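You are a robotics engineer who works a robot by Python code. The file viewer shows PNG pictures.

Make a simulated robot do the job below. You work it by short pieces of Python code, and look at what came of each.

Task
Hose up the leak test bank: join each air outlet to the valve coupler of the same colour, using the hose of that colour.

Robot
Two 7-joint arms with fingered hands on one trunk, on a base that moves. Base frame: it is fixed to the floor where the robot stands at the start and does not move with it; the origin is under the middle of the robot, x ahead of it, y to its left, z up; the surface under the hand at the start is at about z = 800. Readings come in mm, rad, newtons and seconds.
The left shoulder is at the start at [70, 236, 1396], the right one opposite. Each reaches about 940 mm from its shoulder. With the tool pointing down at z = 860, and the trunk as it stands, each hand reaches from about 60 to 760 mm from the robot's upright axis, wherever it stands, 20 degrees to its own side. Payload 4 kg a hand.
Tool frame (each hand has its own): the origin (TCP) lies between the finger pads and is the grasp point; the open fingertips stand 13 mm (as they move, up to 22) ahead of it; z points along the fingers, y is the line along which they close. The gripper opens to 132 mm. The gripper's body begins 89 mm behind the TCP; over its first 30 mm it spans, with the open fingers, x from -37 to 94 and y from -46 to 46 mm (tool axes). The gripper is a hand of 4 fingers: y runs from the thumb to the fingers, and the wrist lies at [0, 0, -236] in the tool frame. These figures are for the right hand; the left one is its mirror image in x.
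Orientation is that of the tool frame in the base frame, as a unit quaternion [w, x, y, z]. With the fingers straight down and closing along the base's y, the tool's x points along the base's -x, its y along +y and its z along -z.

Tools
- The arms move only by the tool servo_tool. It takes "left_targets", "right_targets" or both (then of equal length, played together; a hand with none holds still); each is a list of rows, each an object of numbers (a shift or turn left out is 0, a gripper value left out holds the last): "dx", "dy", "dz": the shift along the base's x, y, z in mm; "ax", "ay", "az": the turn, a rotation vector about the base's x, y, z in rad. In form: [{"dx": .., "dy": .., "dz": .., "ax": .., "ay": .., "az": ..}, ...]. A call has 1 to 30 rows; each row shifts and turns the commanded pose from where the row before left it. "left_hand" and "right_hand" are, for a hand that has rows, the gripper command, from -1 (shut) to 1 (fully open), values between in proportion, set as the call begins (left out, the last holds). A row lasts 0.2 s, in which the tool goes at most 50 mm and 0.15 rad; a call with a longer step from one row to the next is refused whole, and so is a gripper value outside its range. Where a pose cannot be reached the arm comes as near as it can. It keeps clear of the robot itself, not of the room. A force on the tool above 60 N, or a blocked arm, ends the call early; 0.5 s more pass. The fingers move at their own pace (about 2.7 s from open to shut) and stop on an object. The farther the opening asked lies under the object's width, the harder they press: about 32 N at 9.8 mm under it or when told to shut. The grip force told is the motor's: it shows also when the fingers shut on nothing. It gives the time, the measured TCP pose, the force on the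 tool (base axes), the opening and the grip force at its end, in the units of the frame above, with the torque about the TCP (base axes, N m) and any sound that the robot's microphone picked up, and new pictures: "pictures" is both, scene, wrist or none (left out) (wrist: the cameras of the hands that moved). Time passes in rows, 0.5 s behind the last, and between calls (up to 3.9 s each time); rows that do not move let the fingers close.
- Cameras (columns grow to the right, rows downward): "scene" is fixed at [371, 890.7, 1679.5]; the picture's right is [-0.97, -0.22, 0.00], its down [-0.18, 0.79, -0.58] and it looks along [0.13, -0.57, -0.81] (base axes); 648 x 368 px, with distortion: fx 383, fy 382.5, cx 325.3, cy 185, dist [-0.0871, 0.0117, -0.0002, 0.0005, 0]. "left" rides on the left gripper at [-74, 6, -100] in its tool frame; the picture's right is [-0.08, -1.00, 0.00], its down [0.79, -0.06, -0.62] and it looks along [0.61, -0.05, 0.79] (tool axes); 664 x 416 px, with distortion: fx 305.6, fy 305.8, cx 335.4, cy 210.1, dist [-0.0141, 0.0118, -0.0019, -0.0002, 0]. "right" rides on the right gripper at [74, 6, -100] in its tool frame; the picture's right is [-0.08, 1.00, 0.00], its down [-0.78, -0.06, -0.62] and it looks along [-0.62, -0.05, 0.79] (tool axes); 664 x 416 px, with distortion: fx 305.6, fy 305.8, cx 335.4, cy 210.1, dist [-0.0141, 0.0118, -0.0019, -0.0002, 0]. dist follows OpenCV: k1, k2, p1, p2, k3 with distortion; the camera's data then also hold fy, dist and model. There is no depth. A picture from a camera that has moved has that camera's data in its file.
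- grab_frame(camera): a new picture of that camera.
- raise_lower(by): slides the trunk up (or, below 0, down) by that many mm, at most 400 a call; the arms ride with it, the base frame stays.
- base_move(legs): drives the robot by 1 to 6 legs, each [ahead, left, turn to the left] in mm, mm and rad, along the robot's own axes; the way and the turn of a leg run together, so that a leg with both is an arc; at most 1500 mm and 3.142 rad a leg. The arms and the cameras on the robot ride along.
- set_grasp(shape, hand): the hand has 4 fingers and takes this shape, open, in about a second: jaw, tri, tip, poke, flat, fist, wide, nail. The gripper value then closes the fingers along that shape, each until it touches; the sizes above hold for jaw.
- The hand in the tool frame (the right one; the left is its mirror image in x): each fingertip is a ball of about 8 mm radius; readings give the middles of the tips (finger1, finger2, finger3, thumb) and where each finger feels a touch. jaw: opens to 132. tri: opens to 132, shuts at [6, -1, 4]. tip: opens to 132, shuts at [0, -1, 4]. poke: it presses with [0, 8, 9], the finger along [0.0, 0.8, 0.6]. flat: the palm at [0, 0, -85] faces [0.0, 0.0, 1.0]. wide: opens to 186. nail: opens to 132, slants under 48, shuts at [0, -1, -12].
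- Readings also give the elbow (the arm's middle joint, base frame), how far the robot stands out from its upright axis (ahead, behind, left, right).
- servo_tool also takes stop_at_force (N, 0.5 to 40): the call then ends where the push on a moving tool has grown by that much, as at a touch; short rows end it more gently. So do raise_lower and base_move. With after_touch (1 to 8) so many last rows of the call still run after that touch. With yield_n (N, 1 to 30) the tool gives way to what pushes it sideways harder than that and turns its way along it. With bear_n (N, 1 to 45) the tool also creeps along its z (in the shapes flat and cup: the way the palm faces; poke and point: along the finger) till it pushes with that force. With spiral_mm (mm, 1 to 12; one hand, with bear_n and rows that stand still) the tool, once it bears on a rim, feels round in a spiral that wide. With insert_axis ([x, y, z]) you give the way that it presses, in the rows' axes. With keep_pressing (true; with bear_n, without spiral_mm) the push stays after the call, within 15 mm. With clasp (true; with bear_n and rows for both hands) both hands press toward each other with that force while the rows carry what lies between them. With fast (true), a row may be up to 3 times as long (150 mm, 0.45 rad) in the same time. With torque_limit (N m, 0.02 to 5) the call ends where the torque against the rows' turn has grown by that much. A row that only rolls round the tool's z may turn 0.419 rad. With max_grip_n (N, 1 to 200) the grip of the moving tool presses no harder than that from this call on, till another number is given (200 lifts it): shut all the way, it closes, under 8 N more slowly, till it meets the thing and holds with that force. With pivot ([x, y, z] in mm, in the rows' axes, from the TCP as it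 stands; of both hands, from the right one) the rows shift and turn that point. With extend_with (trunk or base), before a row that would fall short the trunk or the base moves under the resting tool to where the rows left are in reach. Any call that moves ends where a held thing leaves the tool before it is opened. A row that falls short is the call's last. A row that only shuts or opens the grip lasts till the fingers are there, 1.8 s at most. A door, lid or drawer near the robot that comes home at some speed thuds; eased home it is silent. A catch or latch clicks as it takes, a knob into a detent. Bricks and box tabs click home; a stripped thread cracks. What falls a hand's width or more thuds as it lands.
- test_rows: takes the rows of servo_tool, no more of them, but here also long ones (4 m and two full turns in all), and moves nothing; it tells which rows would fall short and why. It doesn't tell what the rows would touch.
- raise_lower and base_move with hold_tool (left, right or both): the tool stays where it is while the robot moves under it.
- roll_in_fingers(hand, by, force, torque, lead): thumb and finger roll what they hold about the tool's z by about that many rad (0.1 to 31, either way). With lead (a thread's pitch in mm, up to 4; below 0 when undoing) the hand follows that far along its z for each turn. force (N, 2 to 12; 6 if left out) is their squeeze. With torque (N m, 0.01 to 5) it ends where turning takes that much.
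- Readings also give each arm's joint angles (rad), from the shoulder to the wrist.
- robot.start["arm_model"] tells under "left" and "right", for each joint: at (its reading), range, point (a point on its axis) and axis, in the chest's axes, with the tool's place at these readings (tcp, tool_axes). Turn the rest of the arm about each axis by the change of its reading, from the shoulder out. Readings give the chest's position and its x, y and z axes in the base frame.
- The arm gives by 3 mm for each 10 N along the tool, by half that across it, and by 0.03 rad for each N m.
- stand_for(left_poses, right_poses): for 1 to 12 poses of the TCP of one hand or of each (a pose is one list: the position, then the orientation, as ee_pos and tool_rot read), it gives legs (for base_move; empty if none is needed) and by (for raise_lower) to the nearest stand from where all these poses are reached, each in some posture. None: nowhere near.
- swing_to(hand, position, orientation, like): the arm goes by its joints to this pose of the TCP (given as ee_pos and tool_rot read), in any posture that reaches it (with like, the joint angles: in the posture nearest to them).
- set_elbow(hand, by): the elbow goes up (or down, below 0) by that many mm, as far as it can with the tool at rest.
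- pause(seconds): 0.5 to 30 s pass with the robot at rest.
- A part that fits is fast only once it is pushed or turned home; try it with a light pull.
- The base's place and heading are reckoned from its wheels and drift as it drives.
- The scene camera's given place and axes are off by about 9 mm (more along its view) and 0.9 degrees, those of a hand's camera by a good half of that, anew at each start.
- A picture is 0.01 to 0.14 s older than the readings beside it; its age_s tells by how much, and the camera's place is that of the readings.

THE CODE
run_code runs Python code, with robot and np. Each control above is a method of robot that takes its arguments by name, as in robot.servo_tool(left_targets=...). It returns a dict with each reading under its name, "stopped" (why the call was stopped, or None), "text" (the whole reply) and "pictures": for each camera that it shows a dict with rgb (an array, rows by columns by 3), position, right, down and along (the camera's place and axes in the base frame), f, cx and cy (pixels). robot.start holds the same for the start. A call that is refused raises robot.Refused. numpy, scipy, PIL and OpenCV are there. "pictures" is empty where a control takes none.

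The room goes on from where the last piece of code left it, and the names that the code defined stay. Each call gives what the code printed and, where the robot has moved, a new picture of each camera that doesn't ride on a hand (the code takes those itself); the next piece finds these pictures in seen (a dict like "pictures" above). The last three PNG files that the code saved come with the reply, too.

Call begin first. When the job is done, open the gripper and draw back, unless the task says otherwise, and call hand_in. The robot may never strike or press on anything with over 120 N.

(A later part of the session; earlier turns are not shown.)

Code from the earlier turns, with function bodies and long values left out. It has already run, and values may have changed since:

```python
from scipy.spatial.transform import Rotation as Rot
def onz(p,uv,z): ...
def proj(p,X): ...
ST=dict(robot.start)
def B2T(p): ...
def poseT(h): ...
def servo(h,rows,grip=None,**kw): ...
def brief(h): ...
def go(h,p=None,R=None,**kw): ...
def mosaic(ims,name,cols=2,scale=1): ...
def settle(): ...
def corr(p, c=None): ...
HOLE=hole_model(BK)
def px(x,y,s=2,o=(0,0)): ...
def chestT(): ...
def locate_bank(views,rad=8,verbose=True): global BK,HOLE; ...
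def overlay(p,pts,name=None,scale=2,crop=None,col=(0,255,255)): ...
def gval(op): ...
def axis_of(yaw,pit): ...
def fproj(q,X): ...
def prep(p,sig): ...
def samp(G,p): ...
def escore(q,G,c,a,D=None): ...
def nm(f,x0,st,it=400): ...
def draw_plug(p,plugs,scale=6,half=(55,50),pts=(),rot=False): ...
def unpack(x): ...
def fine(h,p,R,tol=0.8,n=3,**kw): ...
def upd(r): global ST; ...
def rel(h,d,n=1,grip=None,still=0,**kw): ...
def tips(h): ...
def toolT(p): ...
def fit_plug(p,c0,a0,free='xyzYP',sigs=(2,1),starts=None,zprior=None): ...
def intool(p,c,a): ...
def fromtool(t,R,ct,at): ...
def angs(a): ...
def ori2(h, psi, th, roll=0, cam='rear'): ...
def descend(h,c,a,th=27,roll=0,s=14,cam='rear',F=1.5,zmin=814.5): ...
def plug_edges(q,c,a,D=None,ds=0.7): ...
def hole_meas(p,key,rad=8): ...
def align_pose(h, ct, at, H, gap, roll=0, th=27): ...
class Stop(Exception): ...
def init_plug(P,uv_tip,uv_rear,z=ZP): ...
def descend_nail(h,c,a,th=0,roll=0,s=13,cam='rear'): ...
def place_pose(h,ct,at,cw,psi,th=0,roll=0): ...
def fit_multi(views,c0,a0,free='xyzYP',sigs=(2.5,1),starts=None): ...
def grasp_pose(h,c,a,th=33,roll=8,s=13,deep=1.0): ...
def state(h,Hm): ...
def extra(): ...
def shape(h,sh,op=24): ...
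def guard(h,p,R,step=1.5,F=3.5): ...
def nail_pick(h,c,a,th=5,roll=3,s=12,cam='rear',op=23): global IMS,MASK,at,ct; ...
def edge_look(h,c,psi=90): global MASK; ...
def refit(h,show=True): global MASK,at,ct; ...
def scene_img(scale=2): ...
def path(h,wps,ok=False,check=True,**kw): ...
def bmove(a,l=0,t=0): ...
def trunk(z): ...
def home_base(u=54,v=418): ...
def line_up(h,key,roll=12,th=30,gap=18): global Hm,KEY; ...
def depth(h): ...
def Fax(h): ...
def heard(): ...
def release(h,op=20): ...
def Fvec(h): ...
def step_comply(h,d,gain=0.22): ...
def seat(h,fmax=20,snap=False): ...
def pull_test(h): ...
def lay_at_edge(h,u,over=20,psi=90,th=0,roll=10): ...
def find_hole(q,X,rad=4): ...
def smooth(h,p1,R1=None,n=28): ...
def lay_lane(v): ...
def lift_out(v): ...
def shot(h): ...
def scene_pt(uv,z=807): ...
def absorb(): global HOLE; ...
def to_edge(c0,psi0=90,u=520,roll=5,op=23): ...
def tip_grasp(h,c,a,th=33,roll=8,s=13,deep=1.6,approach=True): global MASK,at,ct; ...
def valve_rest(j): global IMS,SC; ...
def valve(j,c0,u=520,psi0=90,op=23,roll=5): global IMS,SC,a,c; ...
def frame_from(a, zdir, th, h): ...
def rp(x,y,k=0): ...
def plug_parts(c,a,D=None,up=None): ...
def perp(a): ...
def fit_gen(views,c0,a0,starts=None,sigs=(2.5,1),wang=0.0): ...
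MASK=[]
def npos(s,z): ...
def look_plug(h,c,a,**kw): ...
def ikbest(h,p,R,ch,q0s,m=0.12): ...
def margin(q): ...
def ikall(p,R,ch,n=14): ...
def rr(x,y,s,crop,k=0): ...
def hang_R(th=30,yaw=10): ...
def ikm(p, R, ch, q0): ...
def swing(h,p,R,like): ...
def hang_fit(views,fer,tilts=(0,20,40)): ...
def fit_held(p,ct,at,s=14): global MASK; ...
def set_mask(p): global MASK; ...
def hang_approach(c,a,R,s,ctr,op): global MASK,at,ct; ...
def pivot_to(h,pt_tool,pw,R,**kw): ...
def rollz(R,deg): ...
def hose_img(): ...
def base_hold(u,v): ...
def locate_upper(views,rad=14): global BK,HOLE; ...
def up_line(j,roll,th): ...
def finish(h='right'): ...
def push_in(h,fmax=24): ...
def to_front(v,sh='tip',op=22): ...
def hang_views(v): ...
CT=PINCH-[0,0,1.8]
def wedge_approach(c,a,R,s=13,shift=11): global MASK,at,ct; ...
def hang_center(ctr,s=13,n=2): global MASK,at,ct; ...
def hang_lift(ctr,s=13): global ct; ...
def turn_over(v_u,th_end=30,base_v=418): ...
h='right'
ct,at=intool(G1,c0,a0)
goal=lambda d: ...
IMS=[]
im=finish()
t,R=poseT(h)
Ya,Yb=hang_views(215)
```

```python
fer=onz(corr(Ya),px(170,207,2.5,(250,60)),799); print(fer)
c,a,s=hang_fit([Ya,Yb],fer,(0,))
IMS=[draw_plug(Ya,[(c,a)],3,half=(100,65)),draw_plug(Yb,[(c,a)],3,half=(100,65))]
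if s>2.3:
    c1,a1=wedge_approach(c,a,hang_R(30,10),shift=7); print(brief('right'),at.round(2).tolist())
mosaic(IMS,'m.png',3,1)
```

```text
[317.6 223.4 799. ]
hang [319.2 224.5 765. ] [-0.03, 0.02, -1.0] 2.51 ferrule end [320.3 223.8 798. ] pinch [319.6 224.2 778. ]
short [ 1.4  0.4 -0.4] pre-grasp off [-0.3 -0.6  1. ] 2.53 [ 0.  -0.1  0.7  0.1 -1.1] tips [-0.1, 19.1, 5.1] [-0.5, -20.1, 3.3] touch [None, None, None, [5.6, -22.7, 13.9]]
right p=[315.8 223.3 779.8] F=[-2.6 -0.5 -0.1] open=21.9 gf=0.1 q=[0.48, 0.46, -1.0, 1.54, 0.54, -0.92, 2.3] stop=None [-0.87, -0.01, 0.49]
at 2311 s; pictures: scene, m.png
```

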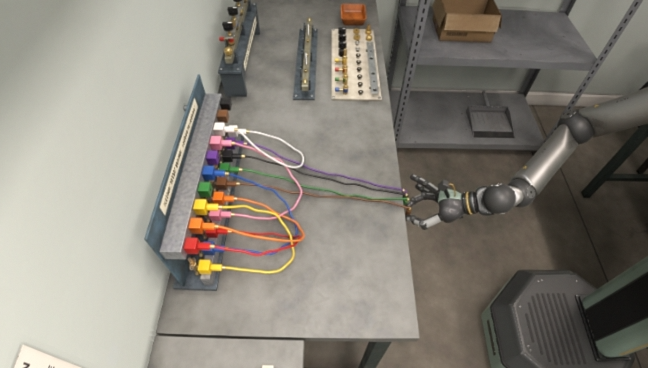

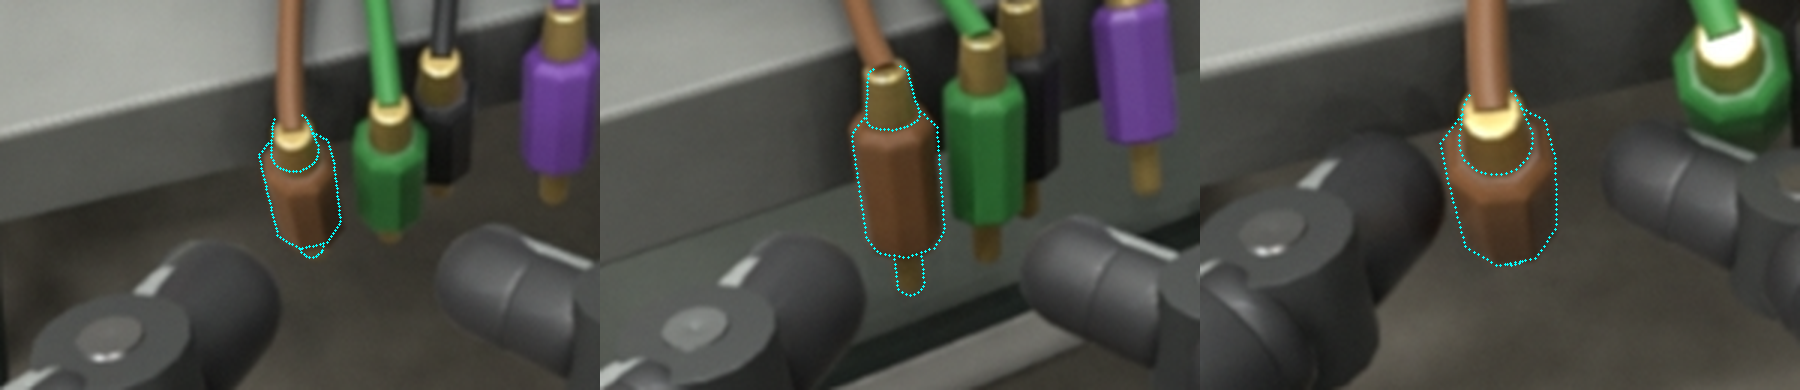

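```python
IMS=[]; SC=[]; hang_lift(CT); print(brief('right'))
mosaic(IMS+[hose_img()],'m.png',2,1)
```

```text
open 10.8 gf 24.2 tips [-0.4, 11.1, 5.5] [-0.1, -14.1, 2.6] touch [None, [0.2, 6.7, 4.1], None, [-0.5, -7.2, 2.8]]
held [390.8 224.6 932.5] [164.3 -88.2] 3.45 [0.2 1.3 0.4 0.2 0.9] in tool [-0.7  0.3  3.7] tilt 28.2
right p=[388.4 224.8 948. ] F=[ 0.2  0.2 -0.1] open=10.8 gf=25.3 q=[0.57, 0.36, -0.5, 1.64, -0.11, -1.05, 2.27] stop=None
at 2324 s; pictures: scene, m.png
```

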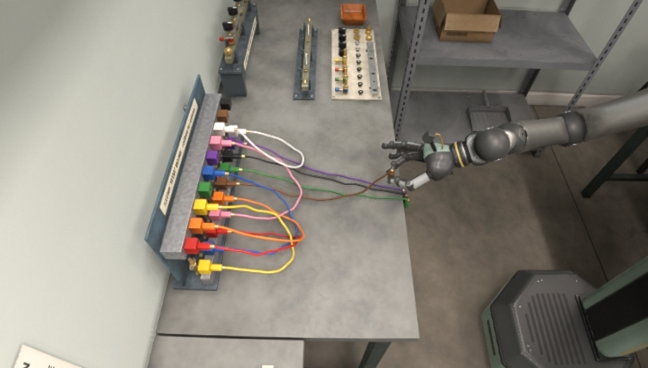

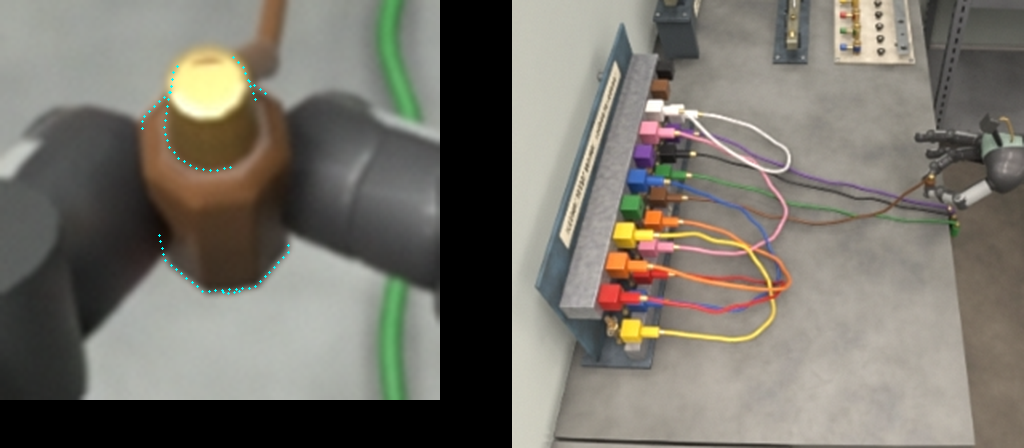

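```python
IMS=[]; SC=[]; turn_over(HOLE['U',1][1],30,320); up_line(1,12,30); print(brief('right'))
mosaic(IMS+SC,'m.png',2,1)
```

```text
None [ -33.4  318.2 1219.4] right p=[ 591.9   88.1 1031.8] F=[-0.4 -0.6  0.2] open=10.3 gf=25.4 q=[1.22, 0.89, -0.9, 2.0, -1.47, -0.54, 0.93] stop=None
right p=[ 679.8   99.1 1030.6] F=[-0.4  1.6 -0.1] open=10.2 gf=25.1 q=[1.86, 0.99, -1.73, 2.04, -1.07, -0.36, 1.06] stop=None [ 326.7 -190.2 1273.1]
bank shift [-3.9 -1.1  0.4  0.3] n 6 rms 0.35
held [727.3  51.4 995.5] [-1.1  1.2] 2.37 [-0.8 -1.2  0.5 -0.1  1.2] in tool [-0.7 -0.9  2.7] tilt 26.9
held [758.6  50.9 976.9] [-0.5  0. ] 2.42 [-0.6  0.4 -1.1  0.1 -0. ] in tool [ 0.6 -0.5  2.9] tilt 27.0
held [781.9  48.8 968. ] [-0.6 -0.7] 2.45 [-0.2 -1.1 -0.1 -0.2 -0.5] in tool [ 0.7 -1.6  2.8] tilt 27.4
hole [812.5  49.7 969.3] model [812.5  49.8 969.9] tool tilt 29.3
right p=[768.2  49.9 971.3] F=[ 0.6 -0.2 -0.9] open=10.2 gf=24.7 q=[1.77, 0.82, -1.8, 1.46, -1.0, 0.0, 0.72] stop=None
at 2352 s; pictures: scene, m.png
```

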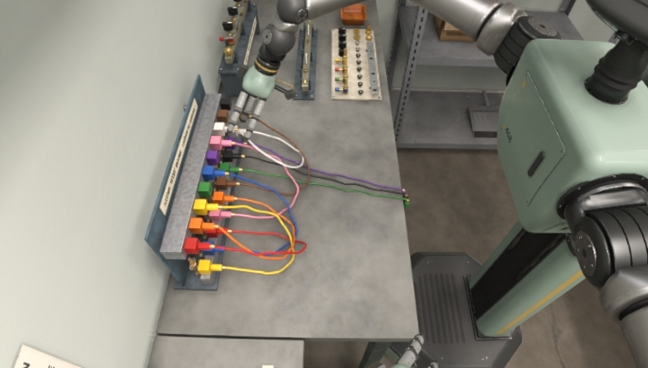

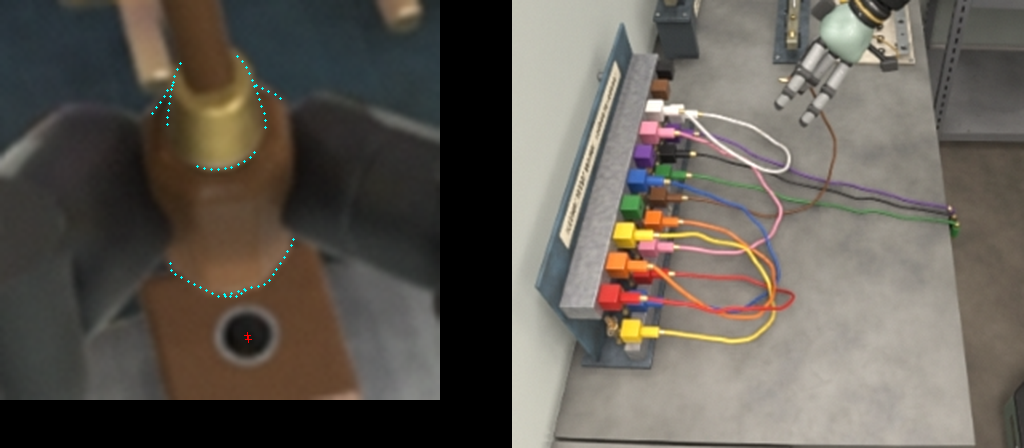

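```python
im=finish(); absorb(); print(brief('right'))
mosaic([im,hose_img()],'m.png',2,1)
```

```text
depth -4.3 side [0.2 0.8] F=[-0.1 -0.1 -0.6] open 10.2 gf 24.9 stop=None []
spiral depth 8.7 side [-1.4 -1.1] F=[-4.7 -0.2 -0.5] open 10.3 gf 25.2 stop=N ['the right tool went since the first touch: [4.8, 0.6, -1.5]']
push 8.9:9,2,1 8.9:10,2,1 9.8:12,3,1 9.8:12,2,1 12.2:10,2,1 11.9:10,1,1SNAP 14.6:11,0,2 14.8:12,1,1 14.9:14,0,1 13.4:18,1,1
pull -6.5 N, moved -2.0 depth 11.4
[None, [-0.2, 6.4, 3.8], None, [0.0, -6.5, 3.1]]
released 19.3 tips [-0.2, 17.6, 5.4] [0.1, -19.9, 4.1] touch None None
right p=[ 764.8   40.7 1021.2] F=[0.  0.  0.3] open=19.3 gf=0.0 q=[1.82, 0.81, -1.71, 1.42, -1.14, 0.04, 0.7] stop=None
at 2391 s; pictures: scene, m.png
```

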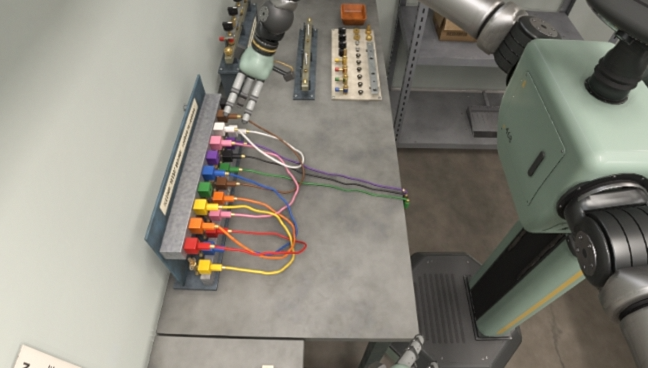

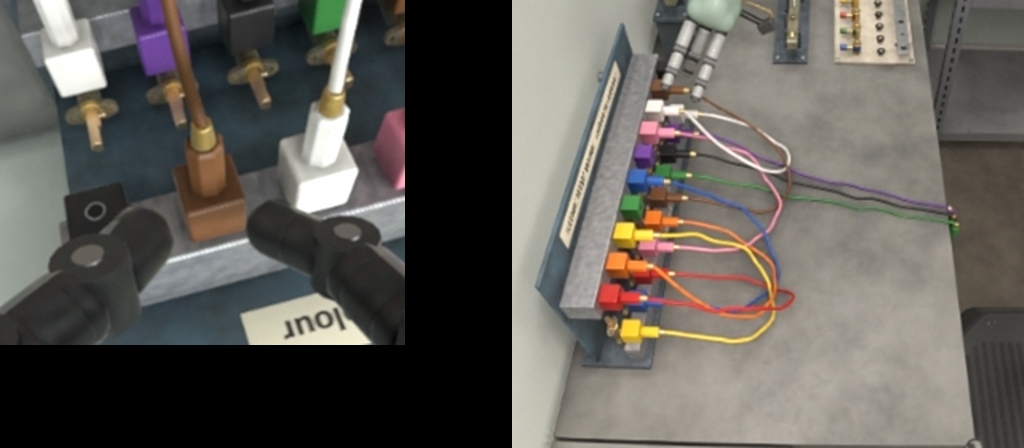

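```python
t,R=poseT(h); go(h,t+[-60,10,30],R,quiet=True)
to_front(205); Ya,Yb=hang_views(205); print(brief('right'),B2T(ST['right_elbow']))
mosaic([overlay(Ya,[],None,2.5,(250,60,520,260)),overlay(Yb,[],None,2.5,(250,60,520,260))],'m.png',2,1)
```

```text
swing to [-0.  -0.1 -0.5  2.3  1.1 -0.9  0.8] 0.0 0.26
right p=[180.3 203.7 921.1] F=[-0.1 -0.1  0.2] open=21.2 gf=0.1 q=[1.51, 0.74, -2.36, 2.27, 0.96, -1.53, 2.83] stop=None elbow [ -40.4  -59.7 1185.1]
right p=[273.3 225.4 790.8] F=[ 0.7  0.7 -1.2] open=21.2 gf=0.0 q=[0.48, 0.19, -1.36, 1.17, 1.46, -0.61, 2.05] stop=None [-143.6  124.   915.5]
at 2407 s; pictures: scene, m.png
```

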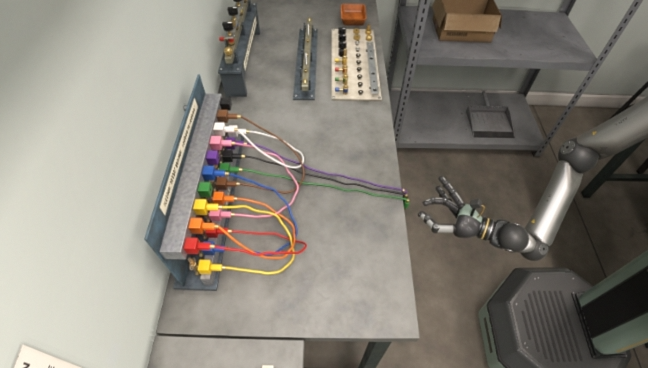

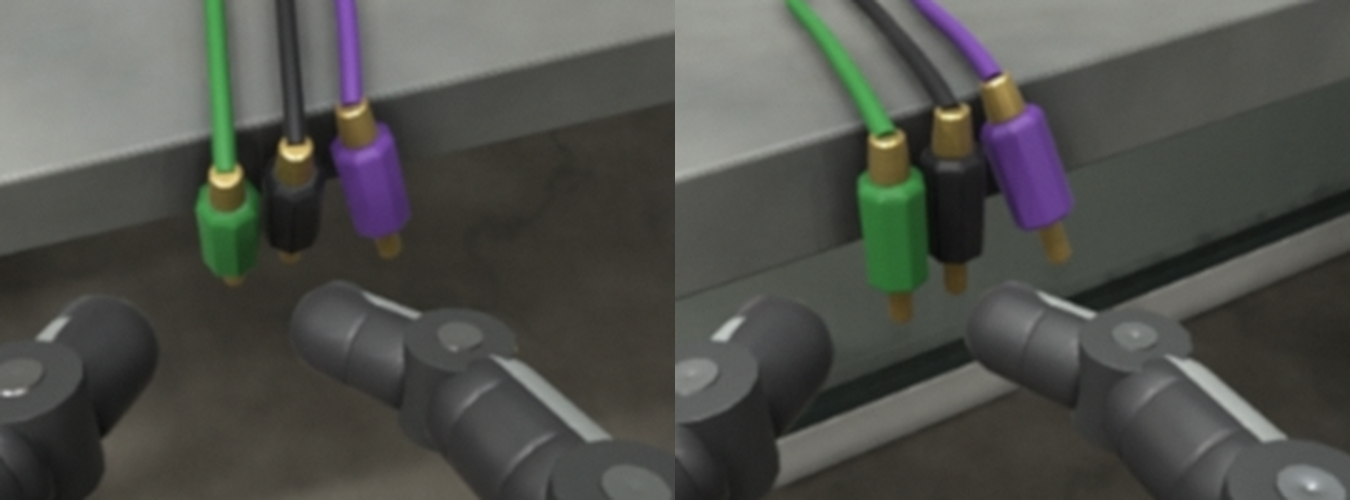

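```python
FIT={}
for n,uv in [('g',(226,176)),('k',(296,148)),('p',(355,105))]:
    fer=onz(corr(Ya),px(*uv,2.5,(250,60)),799); FIT[n]=hang_fit([Ya,Yb],fer,(0,15))
print('edge',[onz(corr(Ya),px(*uv,2.5,(250,60)),800) for uv in [(50,172),(160,146),(500,70)]])
print('edge',[onz(corr(Yb),px(uv[0]-675,uv[1],2.5,(250,60)),800) for uv in [(700,183),(820,145),(1100,57)]])
mosaic([draw_plug(Y,[FIT[n][:2] for n in 'gkp'],3,half=(130,80)) for Y in (Ya,Yb)],'m.png',2,1)
```

```text
hang [320.7 203.  768.5] [-0.01, 0.01, -1.0] 3.28 ferrule end [321.  202.8 801.5] pinch [320.8 202.9 781.5]
hang [323.2 186.6 768.8] [-0.01, 0.0, -1.0] 2.62 ferrule end [323.4 186.5 801.8] pinch [323.3 186.6 781.8]
hang [319.2 164.3 772.3] [-0.33, -0.24, -0.91] 3.43 ferrule end [330.  172.1 802.5] pinch [323.4 167.4 784.2]
edge [array([332.4, 240.5, 800. ]), array([332.8, 215.2, 800. ]), array([333., 136., 800.])]
edge [array([326.6, 240.6, 800. ]), array([328.1, 214.7, 800. ]), array([332.2, 141.8, 800. ])]
at 2407 s; pictures: m.png
```

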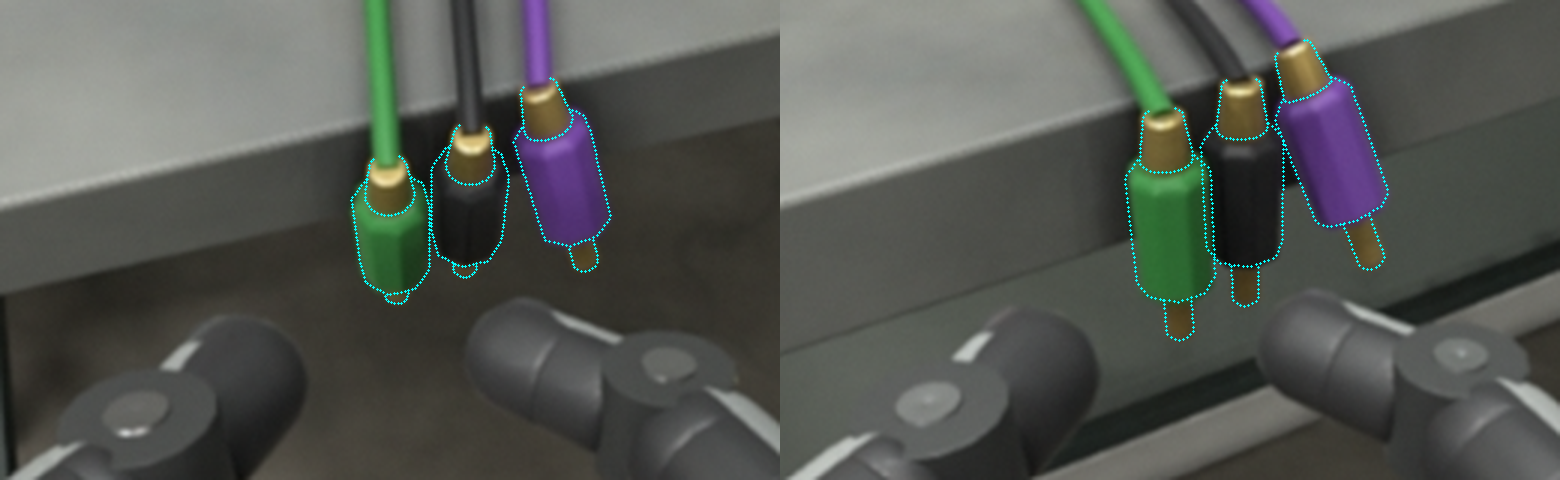

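```python
def wedge2(c,a,R,s,ds,F=4):
    global ct,at,MASK
    h='right'; p=c-s*a-R@CT; sh=ds[0][1]
    go(h,p+[-35,sh,0],R,step=15,quiet=True); fine(h,p+[-18,sh,0],R,tol=1.0,step=6)
    for d in ds:
        r=guard(h,p+d,R,step=1.5,F=F); print(d,(poseT(h)[0]-p),Fvec(h),bool(r['stopped']),ST.get('right_touch'))
    G1=shot(h); ct,at=intool(G1,c,a); c1,a1,sc,x=fit_held(G1,ct,at); MASK=[]; ct,at=intool(G1,c1,a1)
    print('pre-grasp off',ct-s*at-CT,round(sc,2),x,at.round(2).tolist(),tips(h)); IMS.append(draw_plug(G1,[(c1,a1)],4,half=(110,65)))
    return c1,a1
IMS=[]; c,a,s=FIT['g']; c1,a1=wedge2(c,a,hang_R(30,8),13,[[-9,12,0],[-4,12,0],[-3,5,0],[-2,0,0]])
mosaic(IMS,'m.png',1,1)
```

```text
[-9, 12, 0] [-7.3 12.   1.9] [-0.4 -0.4  0.4] False None
[-4, 12, 0] [-5.8 12.9  0.1] [ 0.4 -0.2 -0.7] False None
[-3, 5, 0] [-2.8  5.1 -0.2] [-0.7  0.2  0.1] False [None, [4.9, 25.3, 10.2], None, None]
[-2, 0, 0] [-2.6 -1.3 -1.3] [-0.1  0.2  0.1] False None
pre-grasp off [ 2.9 -0.7  2.1] 3.01 [ 0.2  0.9 -0.6  0.1 -1.2] [-0.86, -0.01, 0.51] tips [0.3, 19.2, 4.4] [0.1, -19.9, 4.1] touch None
at 2417 s; pictures: scene, m.png
```

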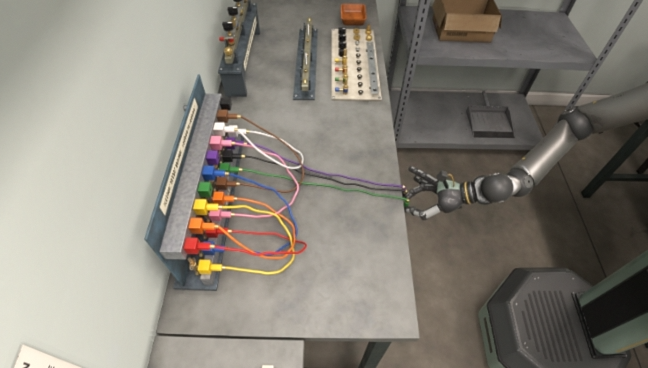

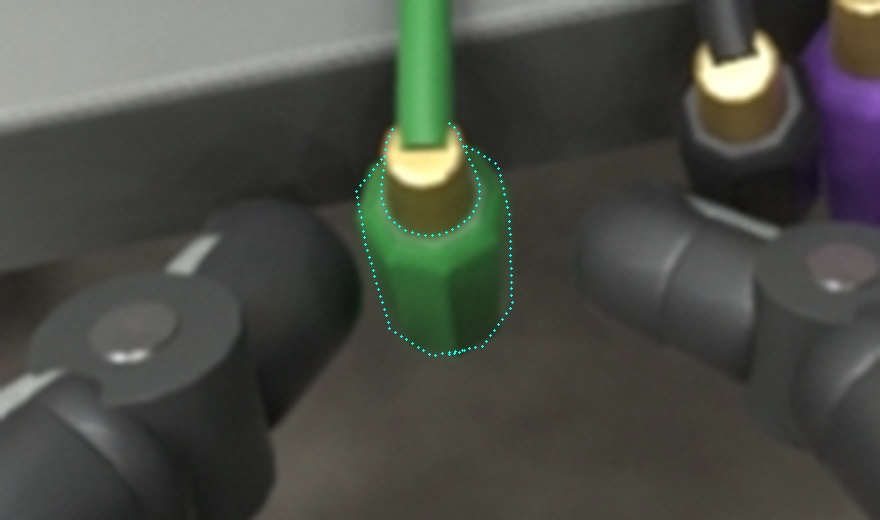

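```python
hang_center(CT,n=1); print(ct-13*at-CT,Fvec(h))
e=ct-13*at-CT
if e[2]<2.3 and abs(e[0])<2.5:
    IMS=[]; hang_lift(CT); print(brief('right'))
mosaic(IMS+[hose_img()],'m.png',2,1)
```

```text
off [ 0.2 -2.   2.3] 3.05 tips [0.3, 19.2, 4.4] [0.2, -19.8, 3.8] touch [None, None, None, [5.9, -22.8, 13.9]]
[ 0.2 -2.   2.3] [-0.3  0.3  0.2]
open 11.1 gf 24.8 tips [-0.3, 10.9, 4.8] [-0.1, -14.1, 1.7] touch [None, [0.0, 6.8, 5.1], None, [1.0, -7.3, 3.9]]
held [395.1 201.6 932.9] [-72.6 -89.2] 3.56 [ 0.5  0.5 -0.3  0.7  0.4] in tool [ 0.1 -0.5  5.5] tilt 29.8
right p=[390.1 201.4 948.5] F=[0.9 0.1 0. ] open=10.9 gf=24.9 q=[0.51, 0.35, -0.41, 1.7, -0.14, -1.05, 2.22] stop=None
at 2431 s; pictures: scene, m.png
```

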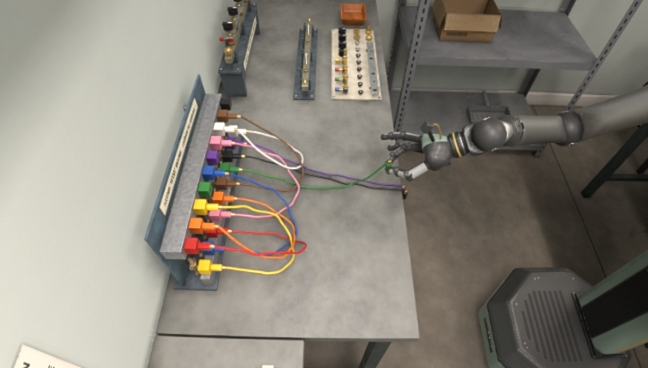

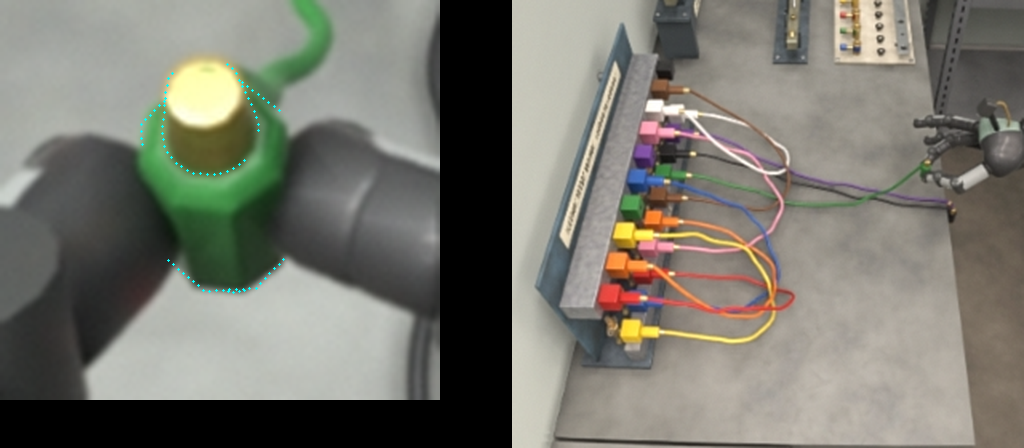

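```python
IMS=[]; SC=[]; turn_over(HOLE['U',6][1],30,440); up_line(6,12,30); print(brief('right'))
mosaic(IMS+SC,'m.png',2,1)
```

```text
None [ -32.5  438.3 1222.2] right p=[ 587.9  264.3 1031.1] F=[ 0.5 -0.7 -0.4] open=10.7 gf=24.8 q=[1.38, 0.79, -1.11, 2.01, -1.47, -0.56, 1.12] stop=None
right p=[ 675.2  268.4 1030. ] F=[-1.1 -0.4  0.3] open=10.3 gf=25.5 q=[1.92, 0.82, -1.82, 2.05, -1.08, -0.39, 1.24] stop=None [ 360.4  -33.4 1301.7]
bank shift [ 2.7  6.4  0.3 -0. ] n 3 rms 0.19
held [725.8 289.9 993.6] [-0.9  1.2] 2.59 [-0.5 -0.8 -1.  -0.1  0.8] in tool [ 1.3 -1.2  5.7] tilt 29.0
held [761.4 296.5 976.6] [-1.  -1.3] 2.24 [-0.2  1.2  0.7 -0.3 -0.7] in tool [ 0.8 -0.   5.2] tilt 29.7
held [783.2 295.1 969.3] [-1.1  0.5] 2.37 [ 0.1  0.5 -0.9 -0.4  0.5] in tool [1.5 0.5 5.8] tilt 29.3
hole [815.6 296.2 970.3] model [815.6 295.8 969.8] tool tilt 31.9
right p=[768.6 293.7 974.7] F=[ 0.  -0.7  0.2] open=10.2 gf=24.8 q=[1.79, 0.58, -1.84, 1.53, -0.97, -0.13, 1.01] stop=None
at 2460 s; pictures: scene, m.png
```

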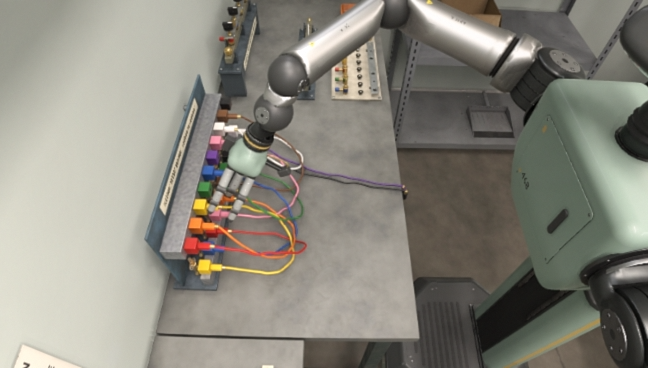

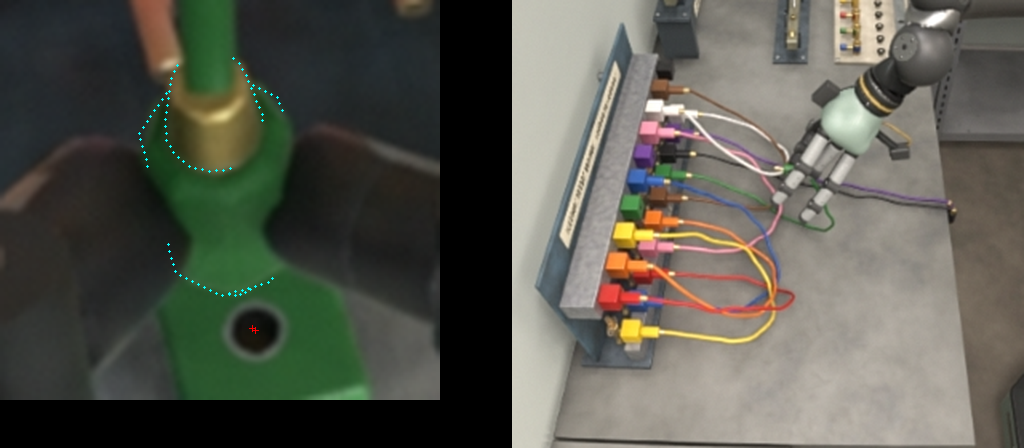

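```python
im=finish(); absorb(); print(brief('right'))
mosaic([im,hose_img()],'m.png',2,1)
```

```text
depth -2.8 side [-0.1 -1. ] F=[ 0.2  0.2 -0.3] open 10.2 gf 25.4 stop=None []
spiral depth 6.6 side [1.5 1. ] F=[-4.4  0.5  0.5] open 10.8 gf 25.0 stop=sto ['the right tool went since the first touch: [8.2, 2.0, 1.6]']
push 6.8:6,1,1 7.0:8,-0,1 6.7:10,0,2 7.0:12,-0,1 9.5:10,-0,1SNAP 12.1:11,0,1 12.3:12,1,1 12.6:15,1,1 11.9:17,0,-0
pull -3.8 N, moved -1.6 depth 10.3
[None, [1.1, 6.4, 5.0], None, [1.0, -7.2, 4.6]]
released 20.6 tips [-0.2, 17.5, 5.6] [-0.4, -19.5, 3.9] touch None None
right p=[ 764.8  285.9 1027.3] F=[-0.2  0.   0.1] open=20.6 gf=0.0 q=[1.86, 0.6, -1.78, 1.51, -1.07, -0.03, 0.97] stop=None
at 2485 s; pictures: scene, m.png
```

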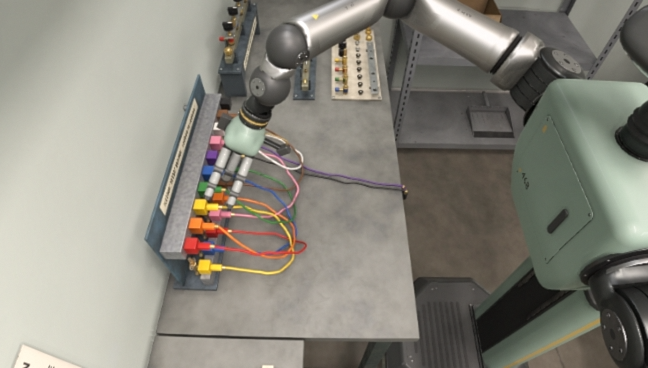

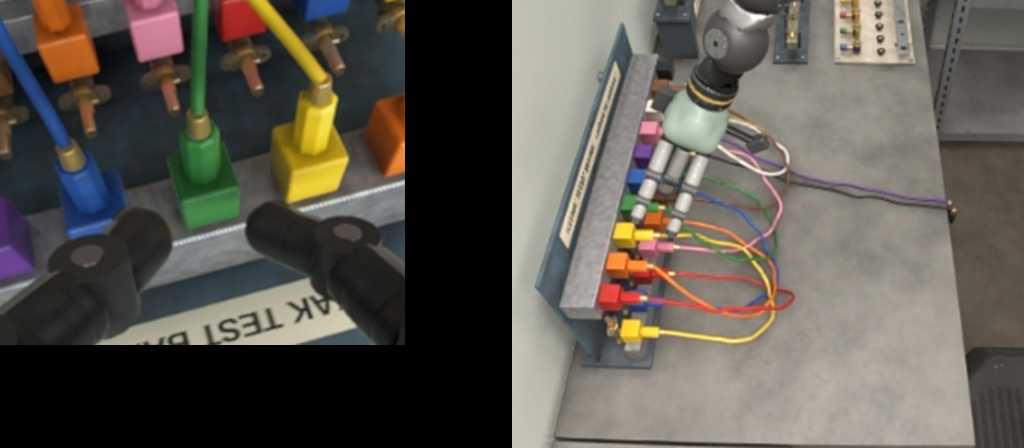

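```python
t,R=poseT(h); go(h,t+[-60,0,30],R,quiet=True)
to_front(170); Ya,Yb=hang_views(170); print(brief('right'),B2T(ST['right_elbow']))
mosaic([overlay(Ya,[],None,2.5,(250,60,520,260)),overlay(Yb,[],None,2.5,(250,60,520,260))],'m.png',2,1)
```

```text
swing to [-0.  -0.1 -0.5  2.2  1.2 -0.9  0.8] 0.0 0.28
right p=[179.  169.1 920.1] F=[-0.7  1.   0.5] open=22.5 gf=0.0 q=[1.47, 0.73, -2.31, 2.25, 1.05, -1.53, 2.71] stop=None elbow [ -42.9  -94.3 1173. ]
right p=[271.9 192.7 790.4] F=[-0.2 -0.3  0.3] open=22.5 gf=0.1 q=[0.49, 0.17, -1.37, 1.13, 1.47, -0.62, 2.05] stop=None [-144.7   91.5  915.8]
at 2501 s; pictures: scene, m.png
```

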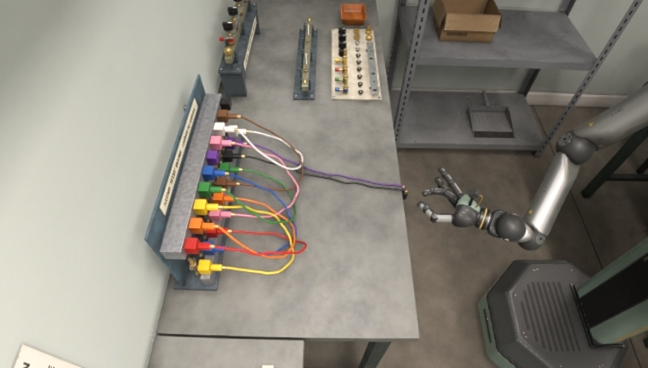

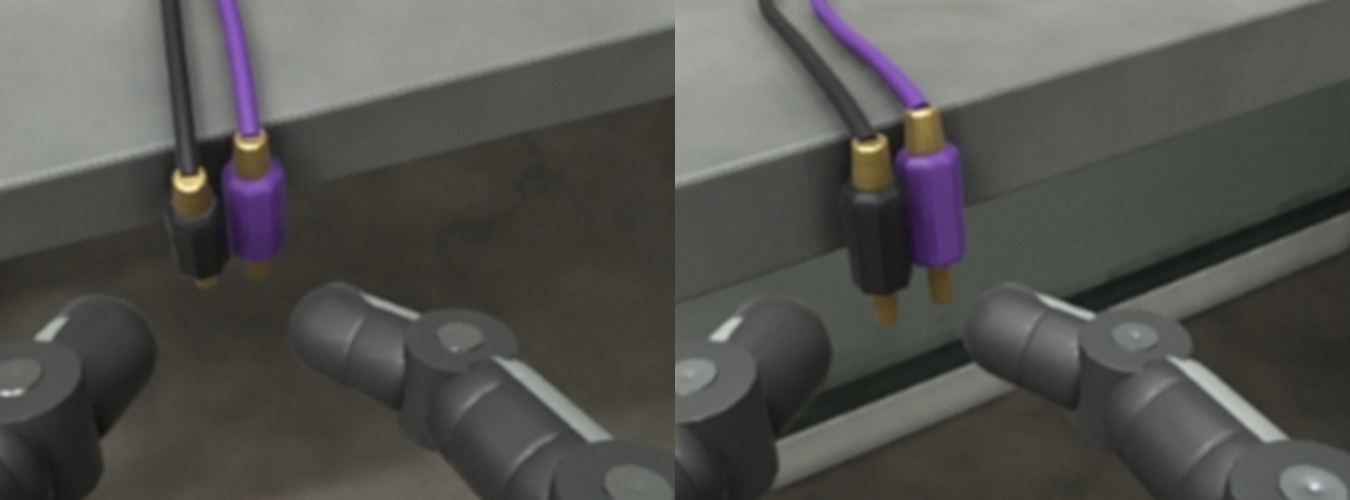

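```python
FIT={}
for n,uv in [('k',(190,177)),('p',(251,135))]:
    fer=onz(corr(Ya),px(*uv,2.5,(250,60)),801); FIT[n]=hang_fit([Ya,Yb],fer,(0,15))
print('edge',[onz(corr(Ya),px(*uv,2.5,(250,60)),800) for uv in [(50,177),(140,155),(500,67)]])
mosaic([draw_plug(Y,[FIT[n][:2] for n in 'kp'],3,half=(130,80)) for Y in (Ya,Yb)],'m.png',2,1)
```

```text
hang [325.4 171.2 764.3] [-0.04, 0.01, -1.0] 2.55 ferrule end [326.9 171.  797.3] pinch [326.  171.2 777.3]
hang [325.3 156.6 766.3] [-0.21, 0.04, -0.98] 3.14 ferrule end [332.3 155.4 798.5] pinch [328.  156.1 779. ]
edge [array([333.3, 201.8, 800. ]), array([333.5, 180.8, 800. ]), array([334.3,  95.5, 800. ])]
at 2501 s; pictures: m.png
```

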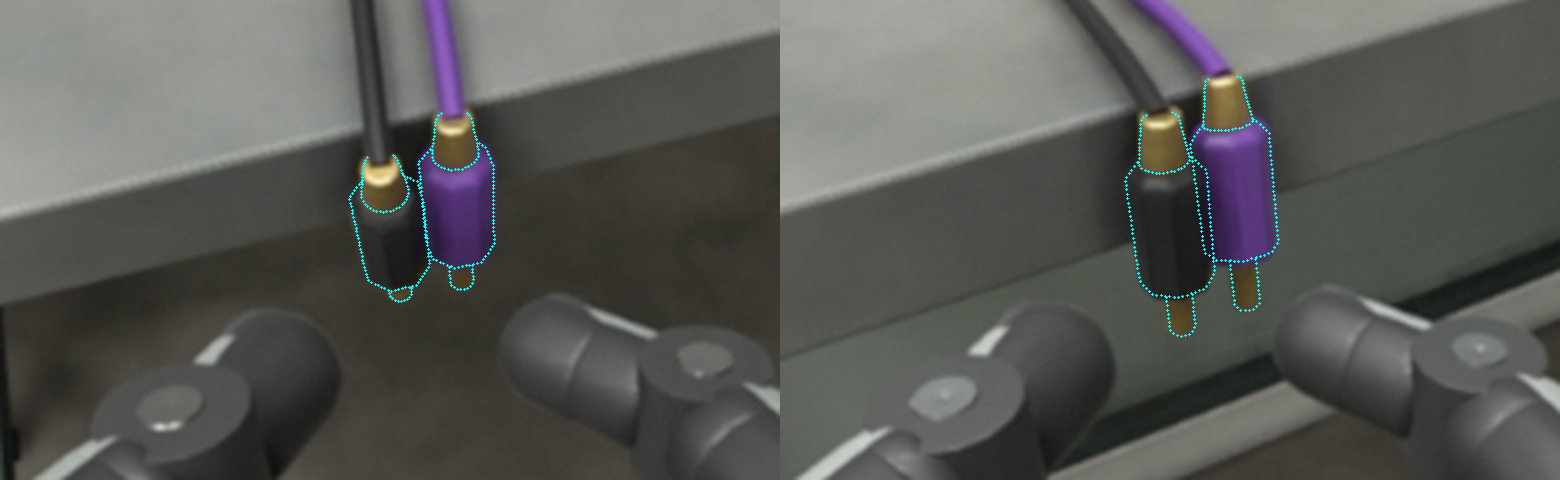

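```python
shape(h,'tip',100); servo(h,[{}]*4); ft=np.array(ST['right_fingertips']); print(ft)
Fp=ft[1]; R=hang_R(15,-3)
def fgo(pw,**k): return go(h,np.array(pw,float)-R@Fp,R,**k)
def fguard(pw,F=3,step=1.5):
    r=guard(h,np.array(pw,float)-R@Fp,R,step=step,F=F); t,Rr=poseT(h); print(pw,'->',t+Rr@Fp,Fvec(h),bool(r['stopped']),ST.get('right_touch')); return r
fgo((285,163.5,786),step=15,quiet=True); fine(h,np.array([303,163.5,786.])-R@Fp,R,tol=0.8,step=6)
t,Rr=poseT(h); print([t+Rr@f for f in ft])
IMS=[overlay(shot(h),[],None,1.3)]
fguard((316,163.5,786)); fguard((318,160,786)); fguard((321,160,786))
IMS.append(overlay(shot(h),[],None,1.3)); mosaic(IMS,'m.png',2,1)
```

```text
[[ 23.5 103.5 -12.9]
 [  0.6  57.    4.8]
 [-22.8 100.7 -10. ]
 [ -0.1 -58.2   3.6]]
[array([294.1, 116. , 812.3]), array([303. , 163. , 785.6]), array([284.8, 118.3, 766.9]), array([296. , 278. , 785.1])]
(316, 163.5, 786) -> [311.5 162.4 785.4] [-0.6  0.9  0.3] True [None, [4.5, 62.0, 13.3], None, None]
(318, 160, 786) -> [312.1 163.9 785.4] [-0.1  0.2  0.1] True [None, [5.6, 61.8, 14.1], None, None]
(321, 160, 786) -> [312.2 163.8 785.5] [-1.2  0.1 -0.3] True [None, [4.8, 62.7, 14.3], None, None]
at 2512 s; pictures: scene, m.png
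```

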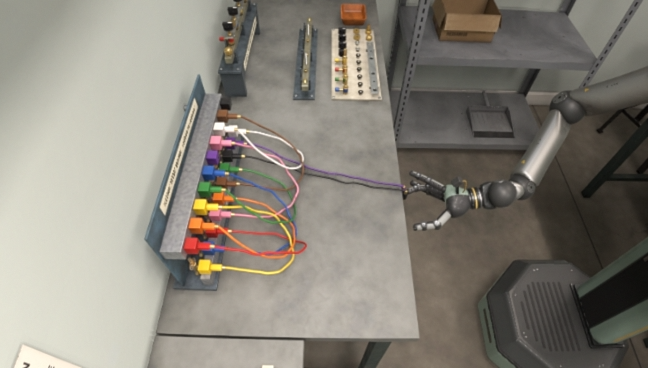

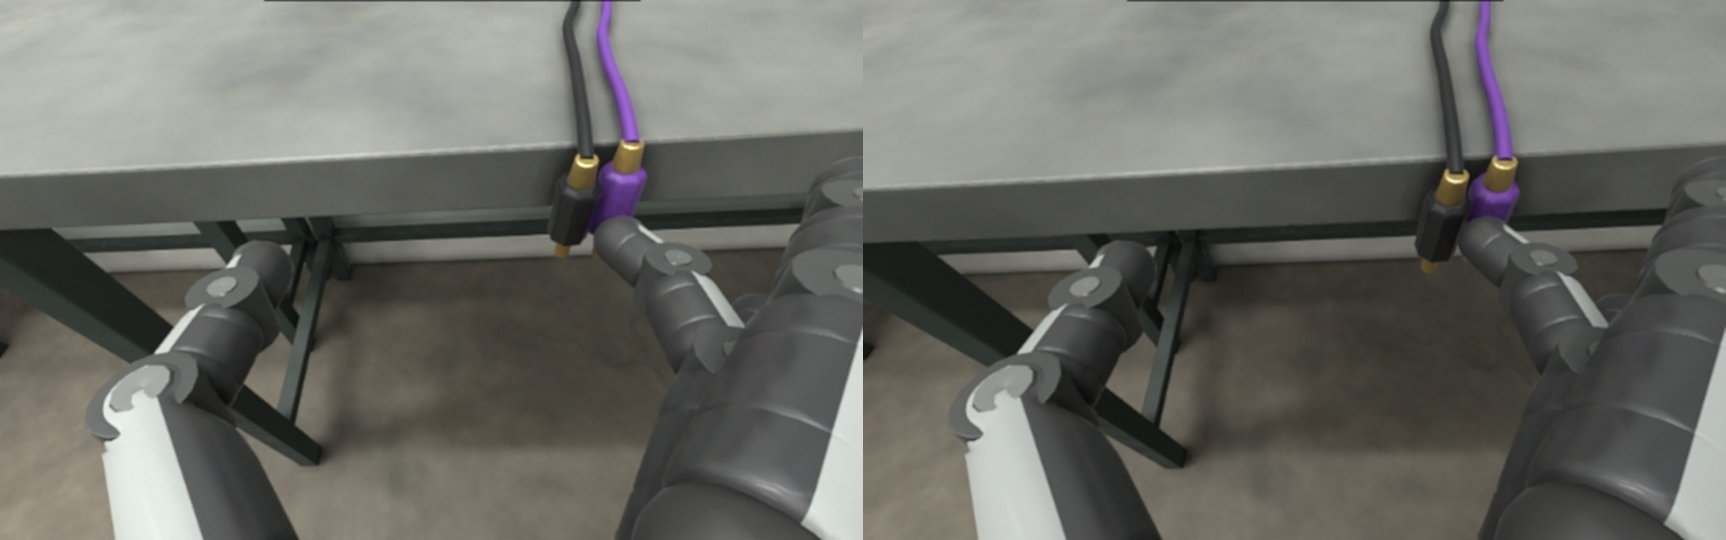

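```python
fguard((312.3,155,786),F=4,step=1); IMS=[overlay(shot(h),[],None,2.5,(340,60,600,260))]
fguard((315,153,786),F=3,step=1); IMS.append(overlay(shot(h),[],None,2.5,(340,60,600,260))); mosaic(IMS,'m.png',2,1)
```

```text
(312.3, 155, 786) -> [311.7 154.9 785.9] [-0.6 -0.6  0.3] False [None, [5.7, 61.8, 14.5], None, None]
(315, 153, 786) -> [314.8 152.4 784.9] [-4.1 -1.1  0.5] False [None, [2.4, 59.7, 12.3], None, None]
at 2517 s; pictures: scene, m.png
```

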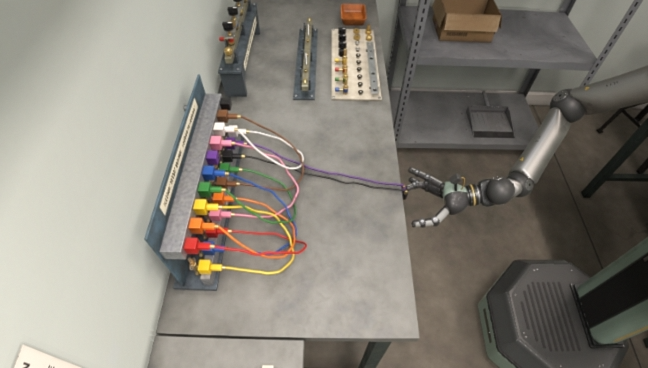

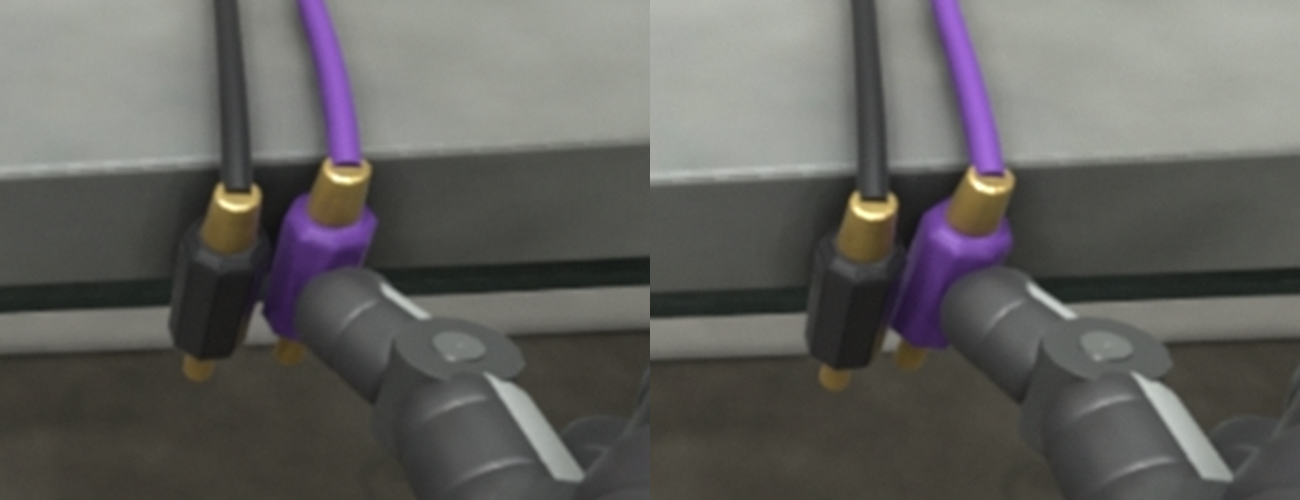

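```python
fgo((298,156,788),step=5,quiet=True); fgo((295,163,800),step=6,quiet=True); settle(); Q=shot(h)
F2={}
for n in 'kp':
    c,a,s=FIT[n]; F2[n]=fit_gen([Q],c,a,[[0,0,0,0,0],[0,-4,0,0,0],[4,0,0,0,0],[-4,0,0,0,0]]); c,a,s=F2[n]; print(n,c,a.round(2).tolist(),s,'ferrule',c-33*a)
mosaic([draw_plug(Q,[F2[n][:2] for n in 'kp'],4,half=(130,80))],'m.png',1,1)
```

```text
k [322.9 172.7 766.8] [-0.03, 0.01, -1.0] 2.6751179273780075 ferrule [323.8 172.3 799.7]
p [323.1 154.9 769.5] [-0.1, -0.08, -0.99] 2.6821081186352123 ferrule [326.3 157.6 802.2]
at 2520 s; pictures: scene, m.png
```

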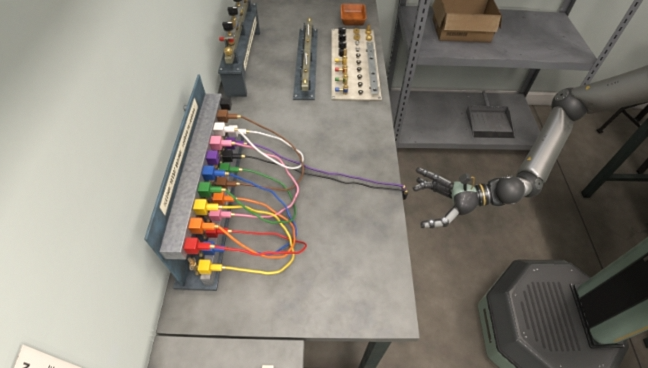

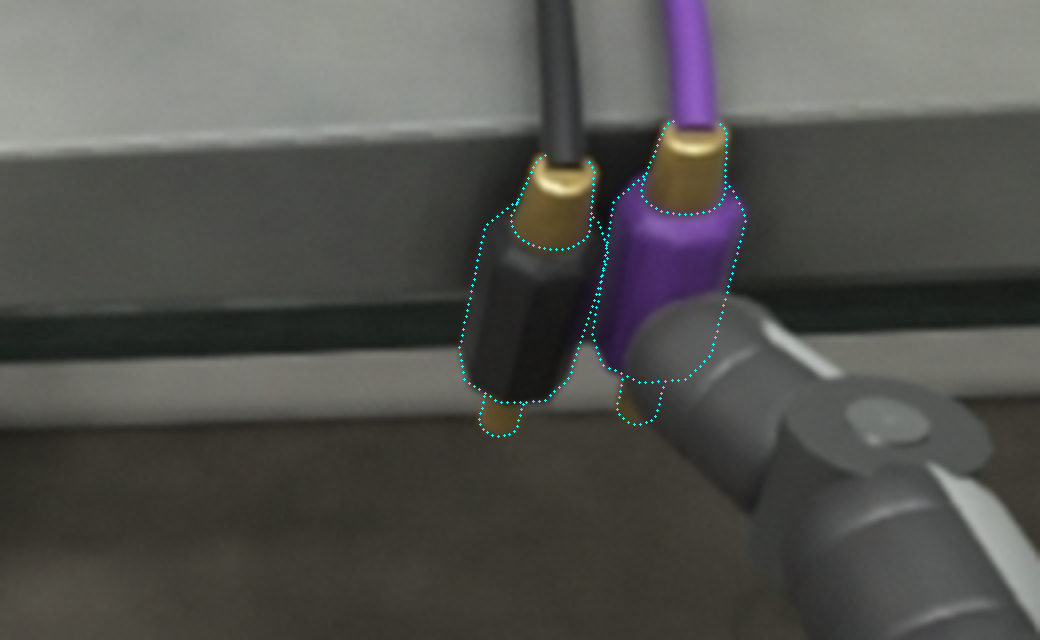

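```python
q=corr(Q); cen=proj(q,F2['k'][0]); 
mosaic([overlay(Q,[np.array([339,v,802.5]) for v in (150,160,170)],None,3,(400,60,560,200))],'m.png',1,1)
```

```text
at 2520 s; pictures: m.png
```

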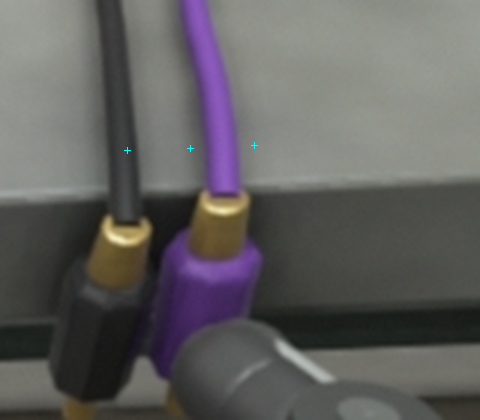

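```python
R=Rot.from_rotvec([np.radians(6),0,0]).as_matrix()@hang_R(38,-3)
print([(R@(f-Fp)).round(0) for f in ft])
fgo((300,163,830),step=10,quiet=True); fine(h,np.array([337,163.5,822.])-R@Fp,R,tol=0.8,step=8)
fguard((337,163.5,807),F=2.5,step=1.2); IMS=[overlay(shot(h),[],None,2.5,(340,60,600,260))]
t,Rr=poseT(h); p0=t+Rr@Fp
fguard((337,140,p0[2]+0.3),F=3.5,step=2); IMS.append(overlay(shot(h),[],None,2.5,(340,60,600,260))); mosaic(IMS,'m.png',2,1)
```

```text
[array([  3., -49.,  24.]), array([0., 0., 0.]), array([-24., -44., -14.]), array([ -7., 114.,  12.])]
(337, 163.5, 807) -> [336.2 164.8 809.5] [ 0.5 -0.7  0.7] True None
(337, 140, np.float64(809.8398189420752)) -> [337.1 139.3 809.9] [-0.6  0.1  0.1] False None
at 2531 s; pictures: scene, m.png
```

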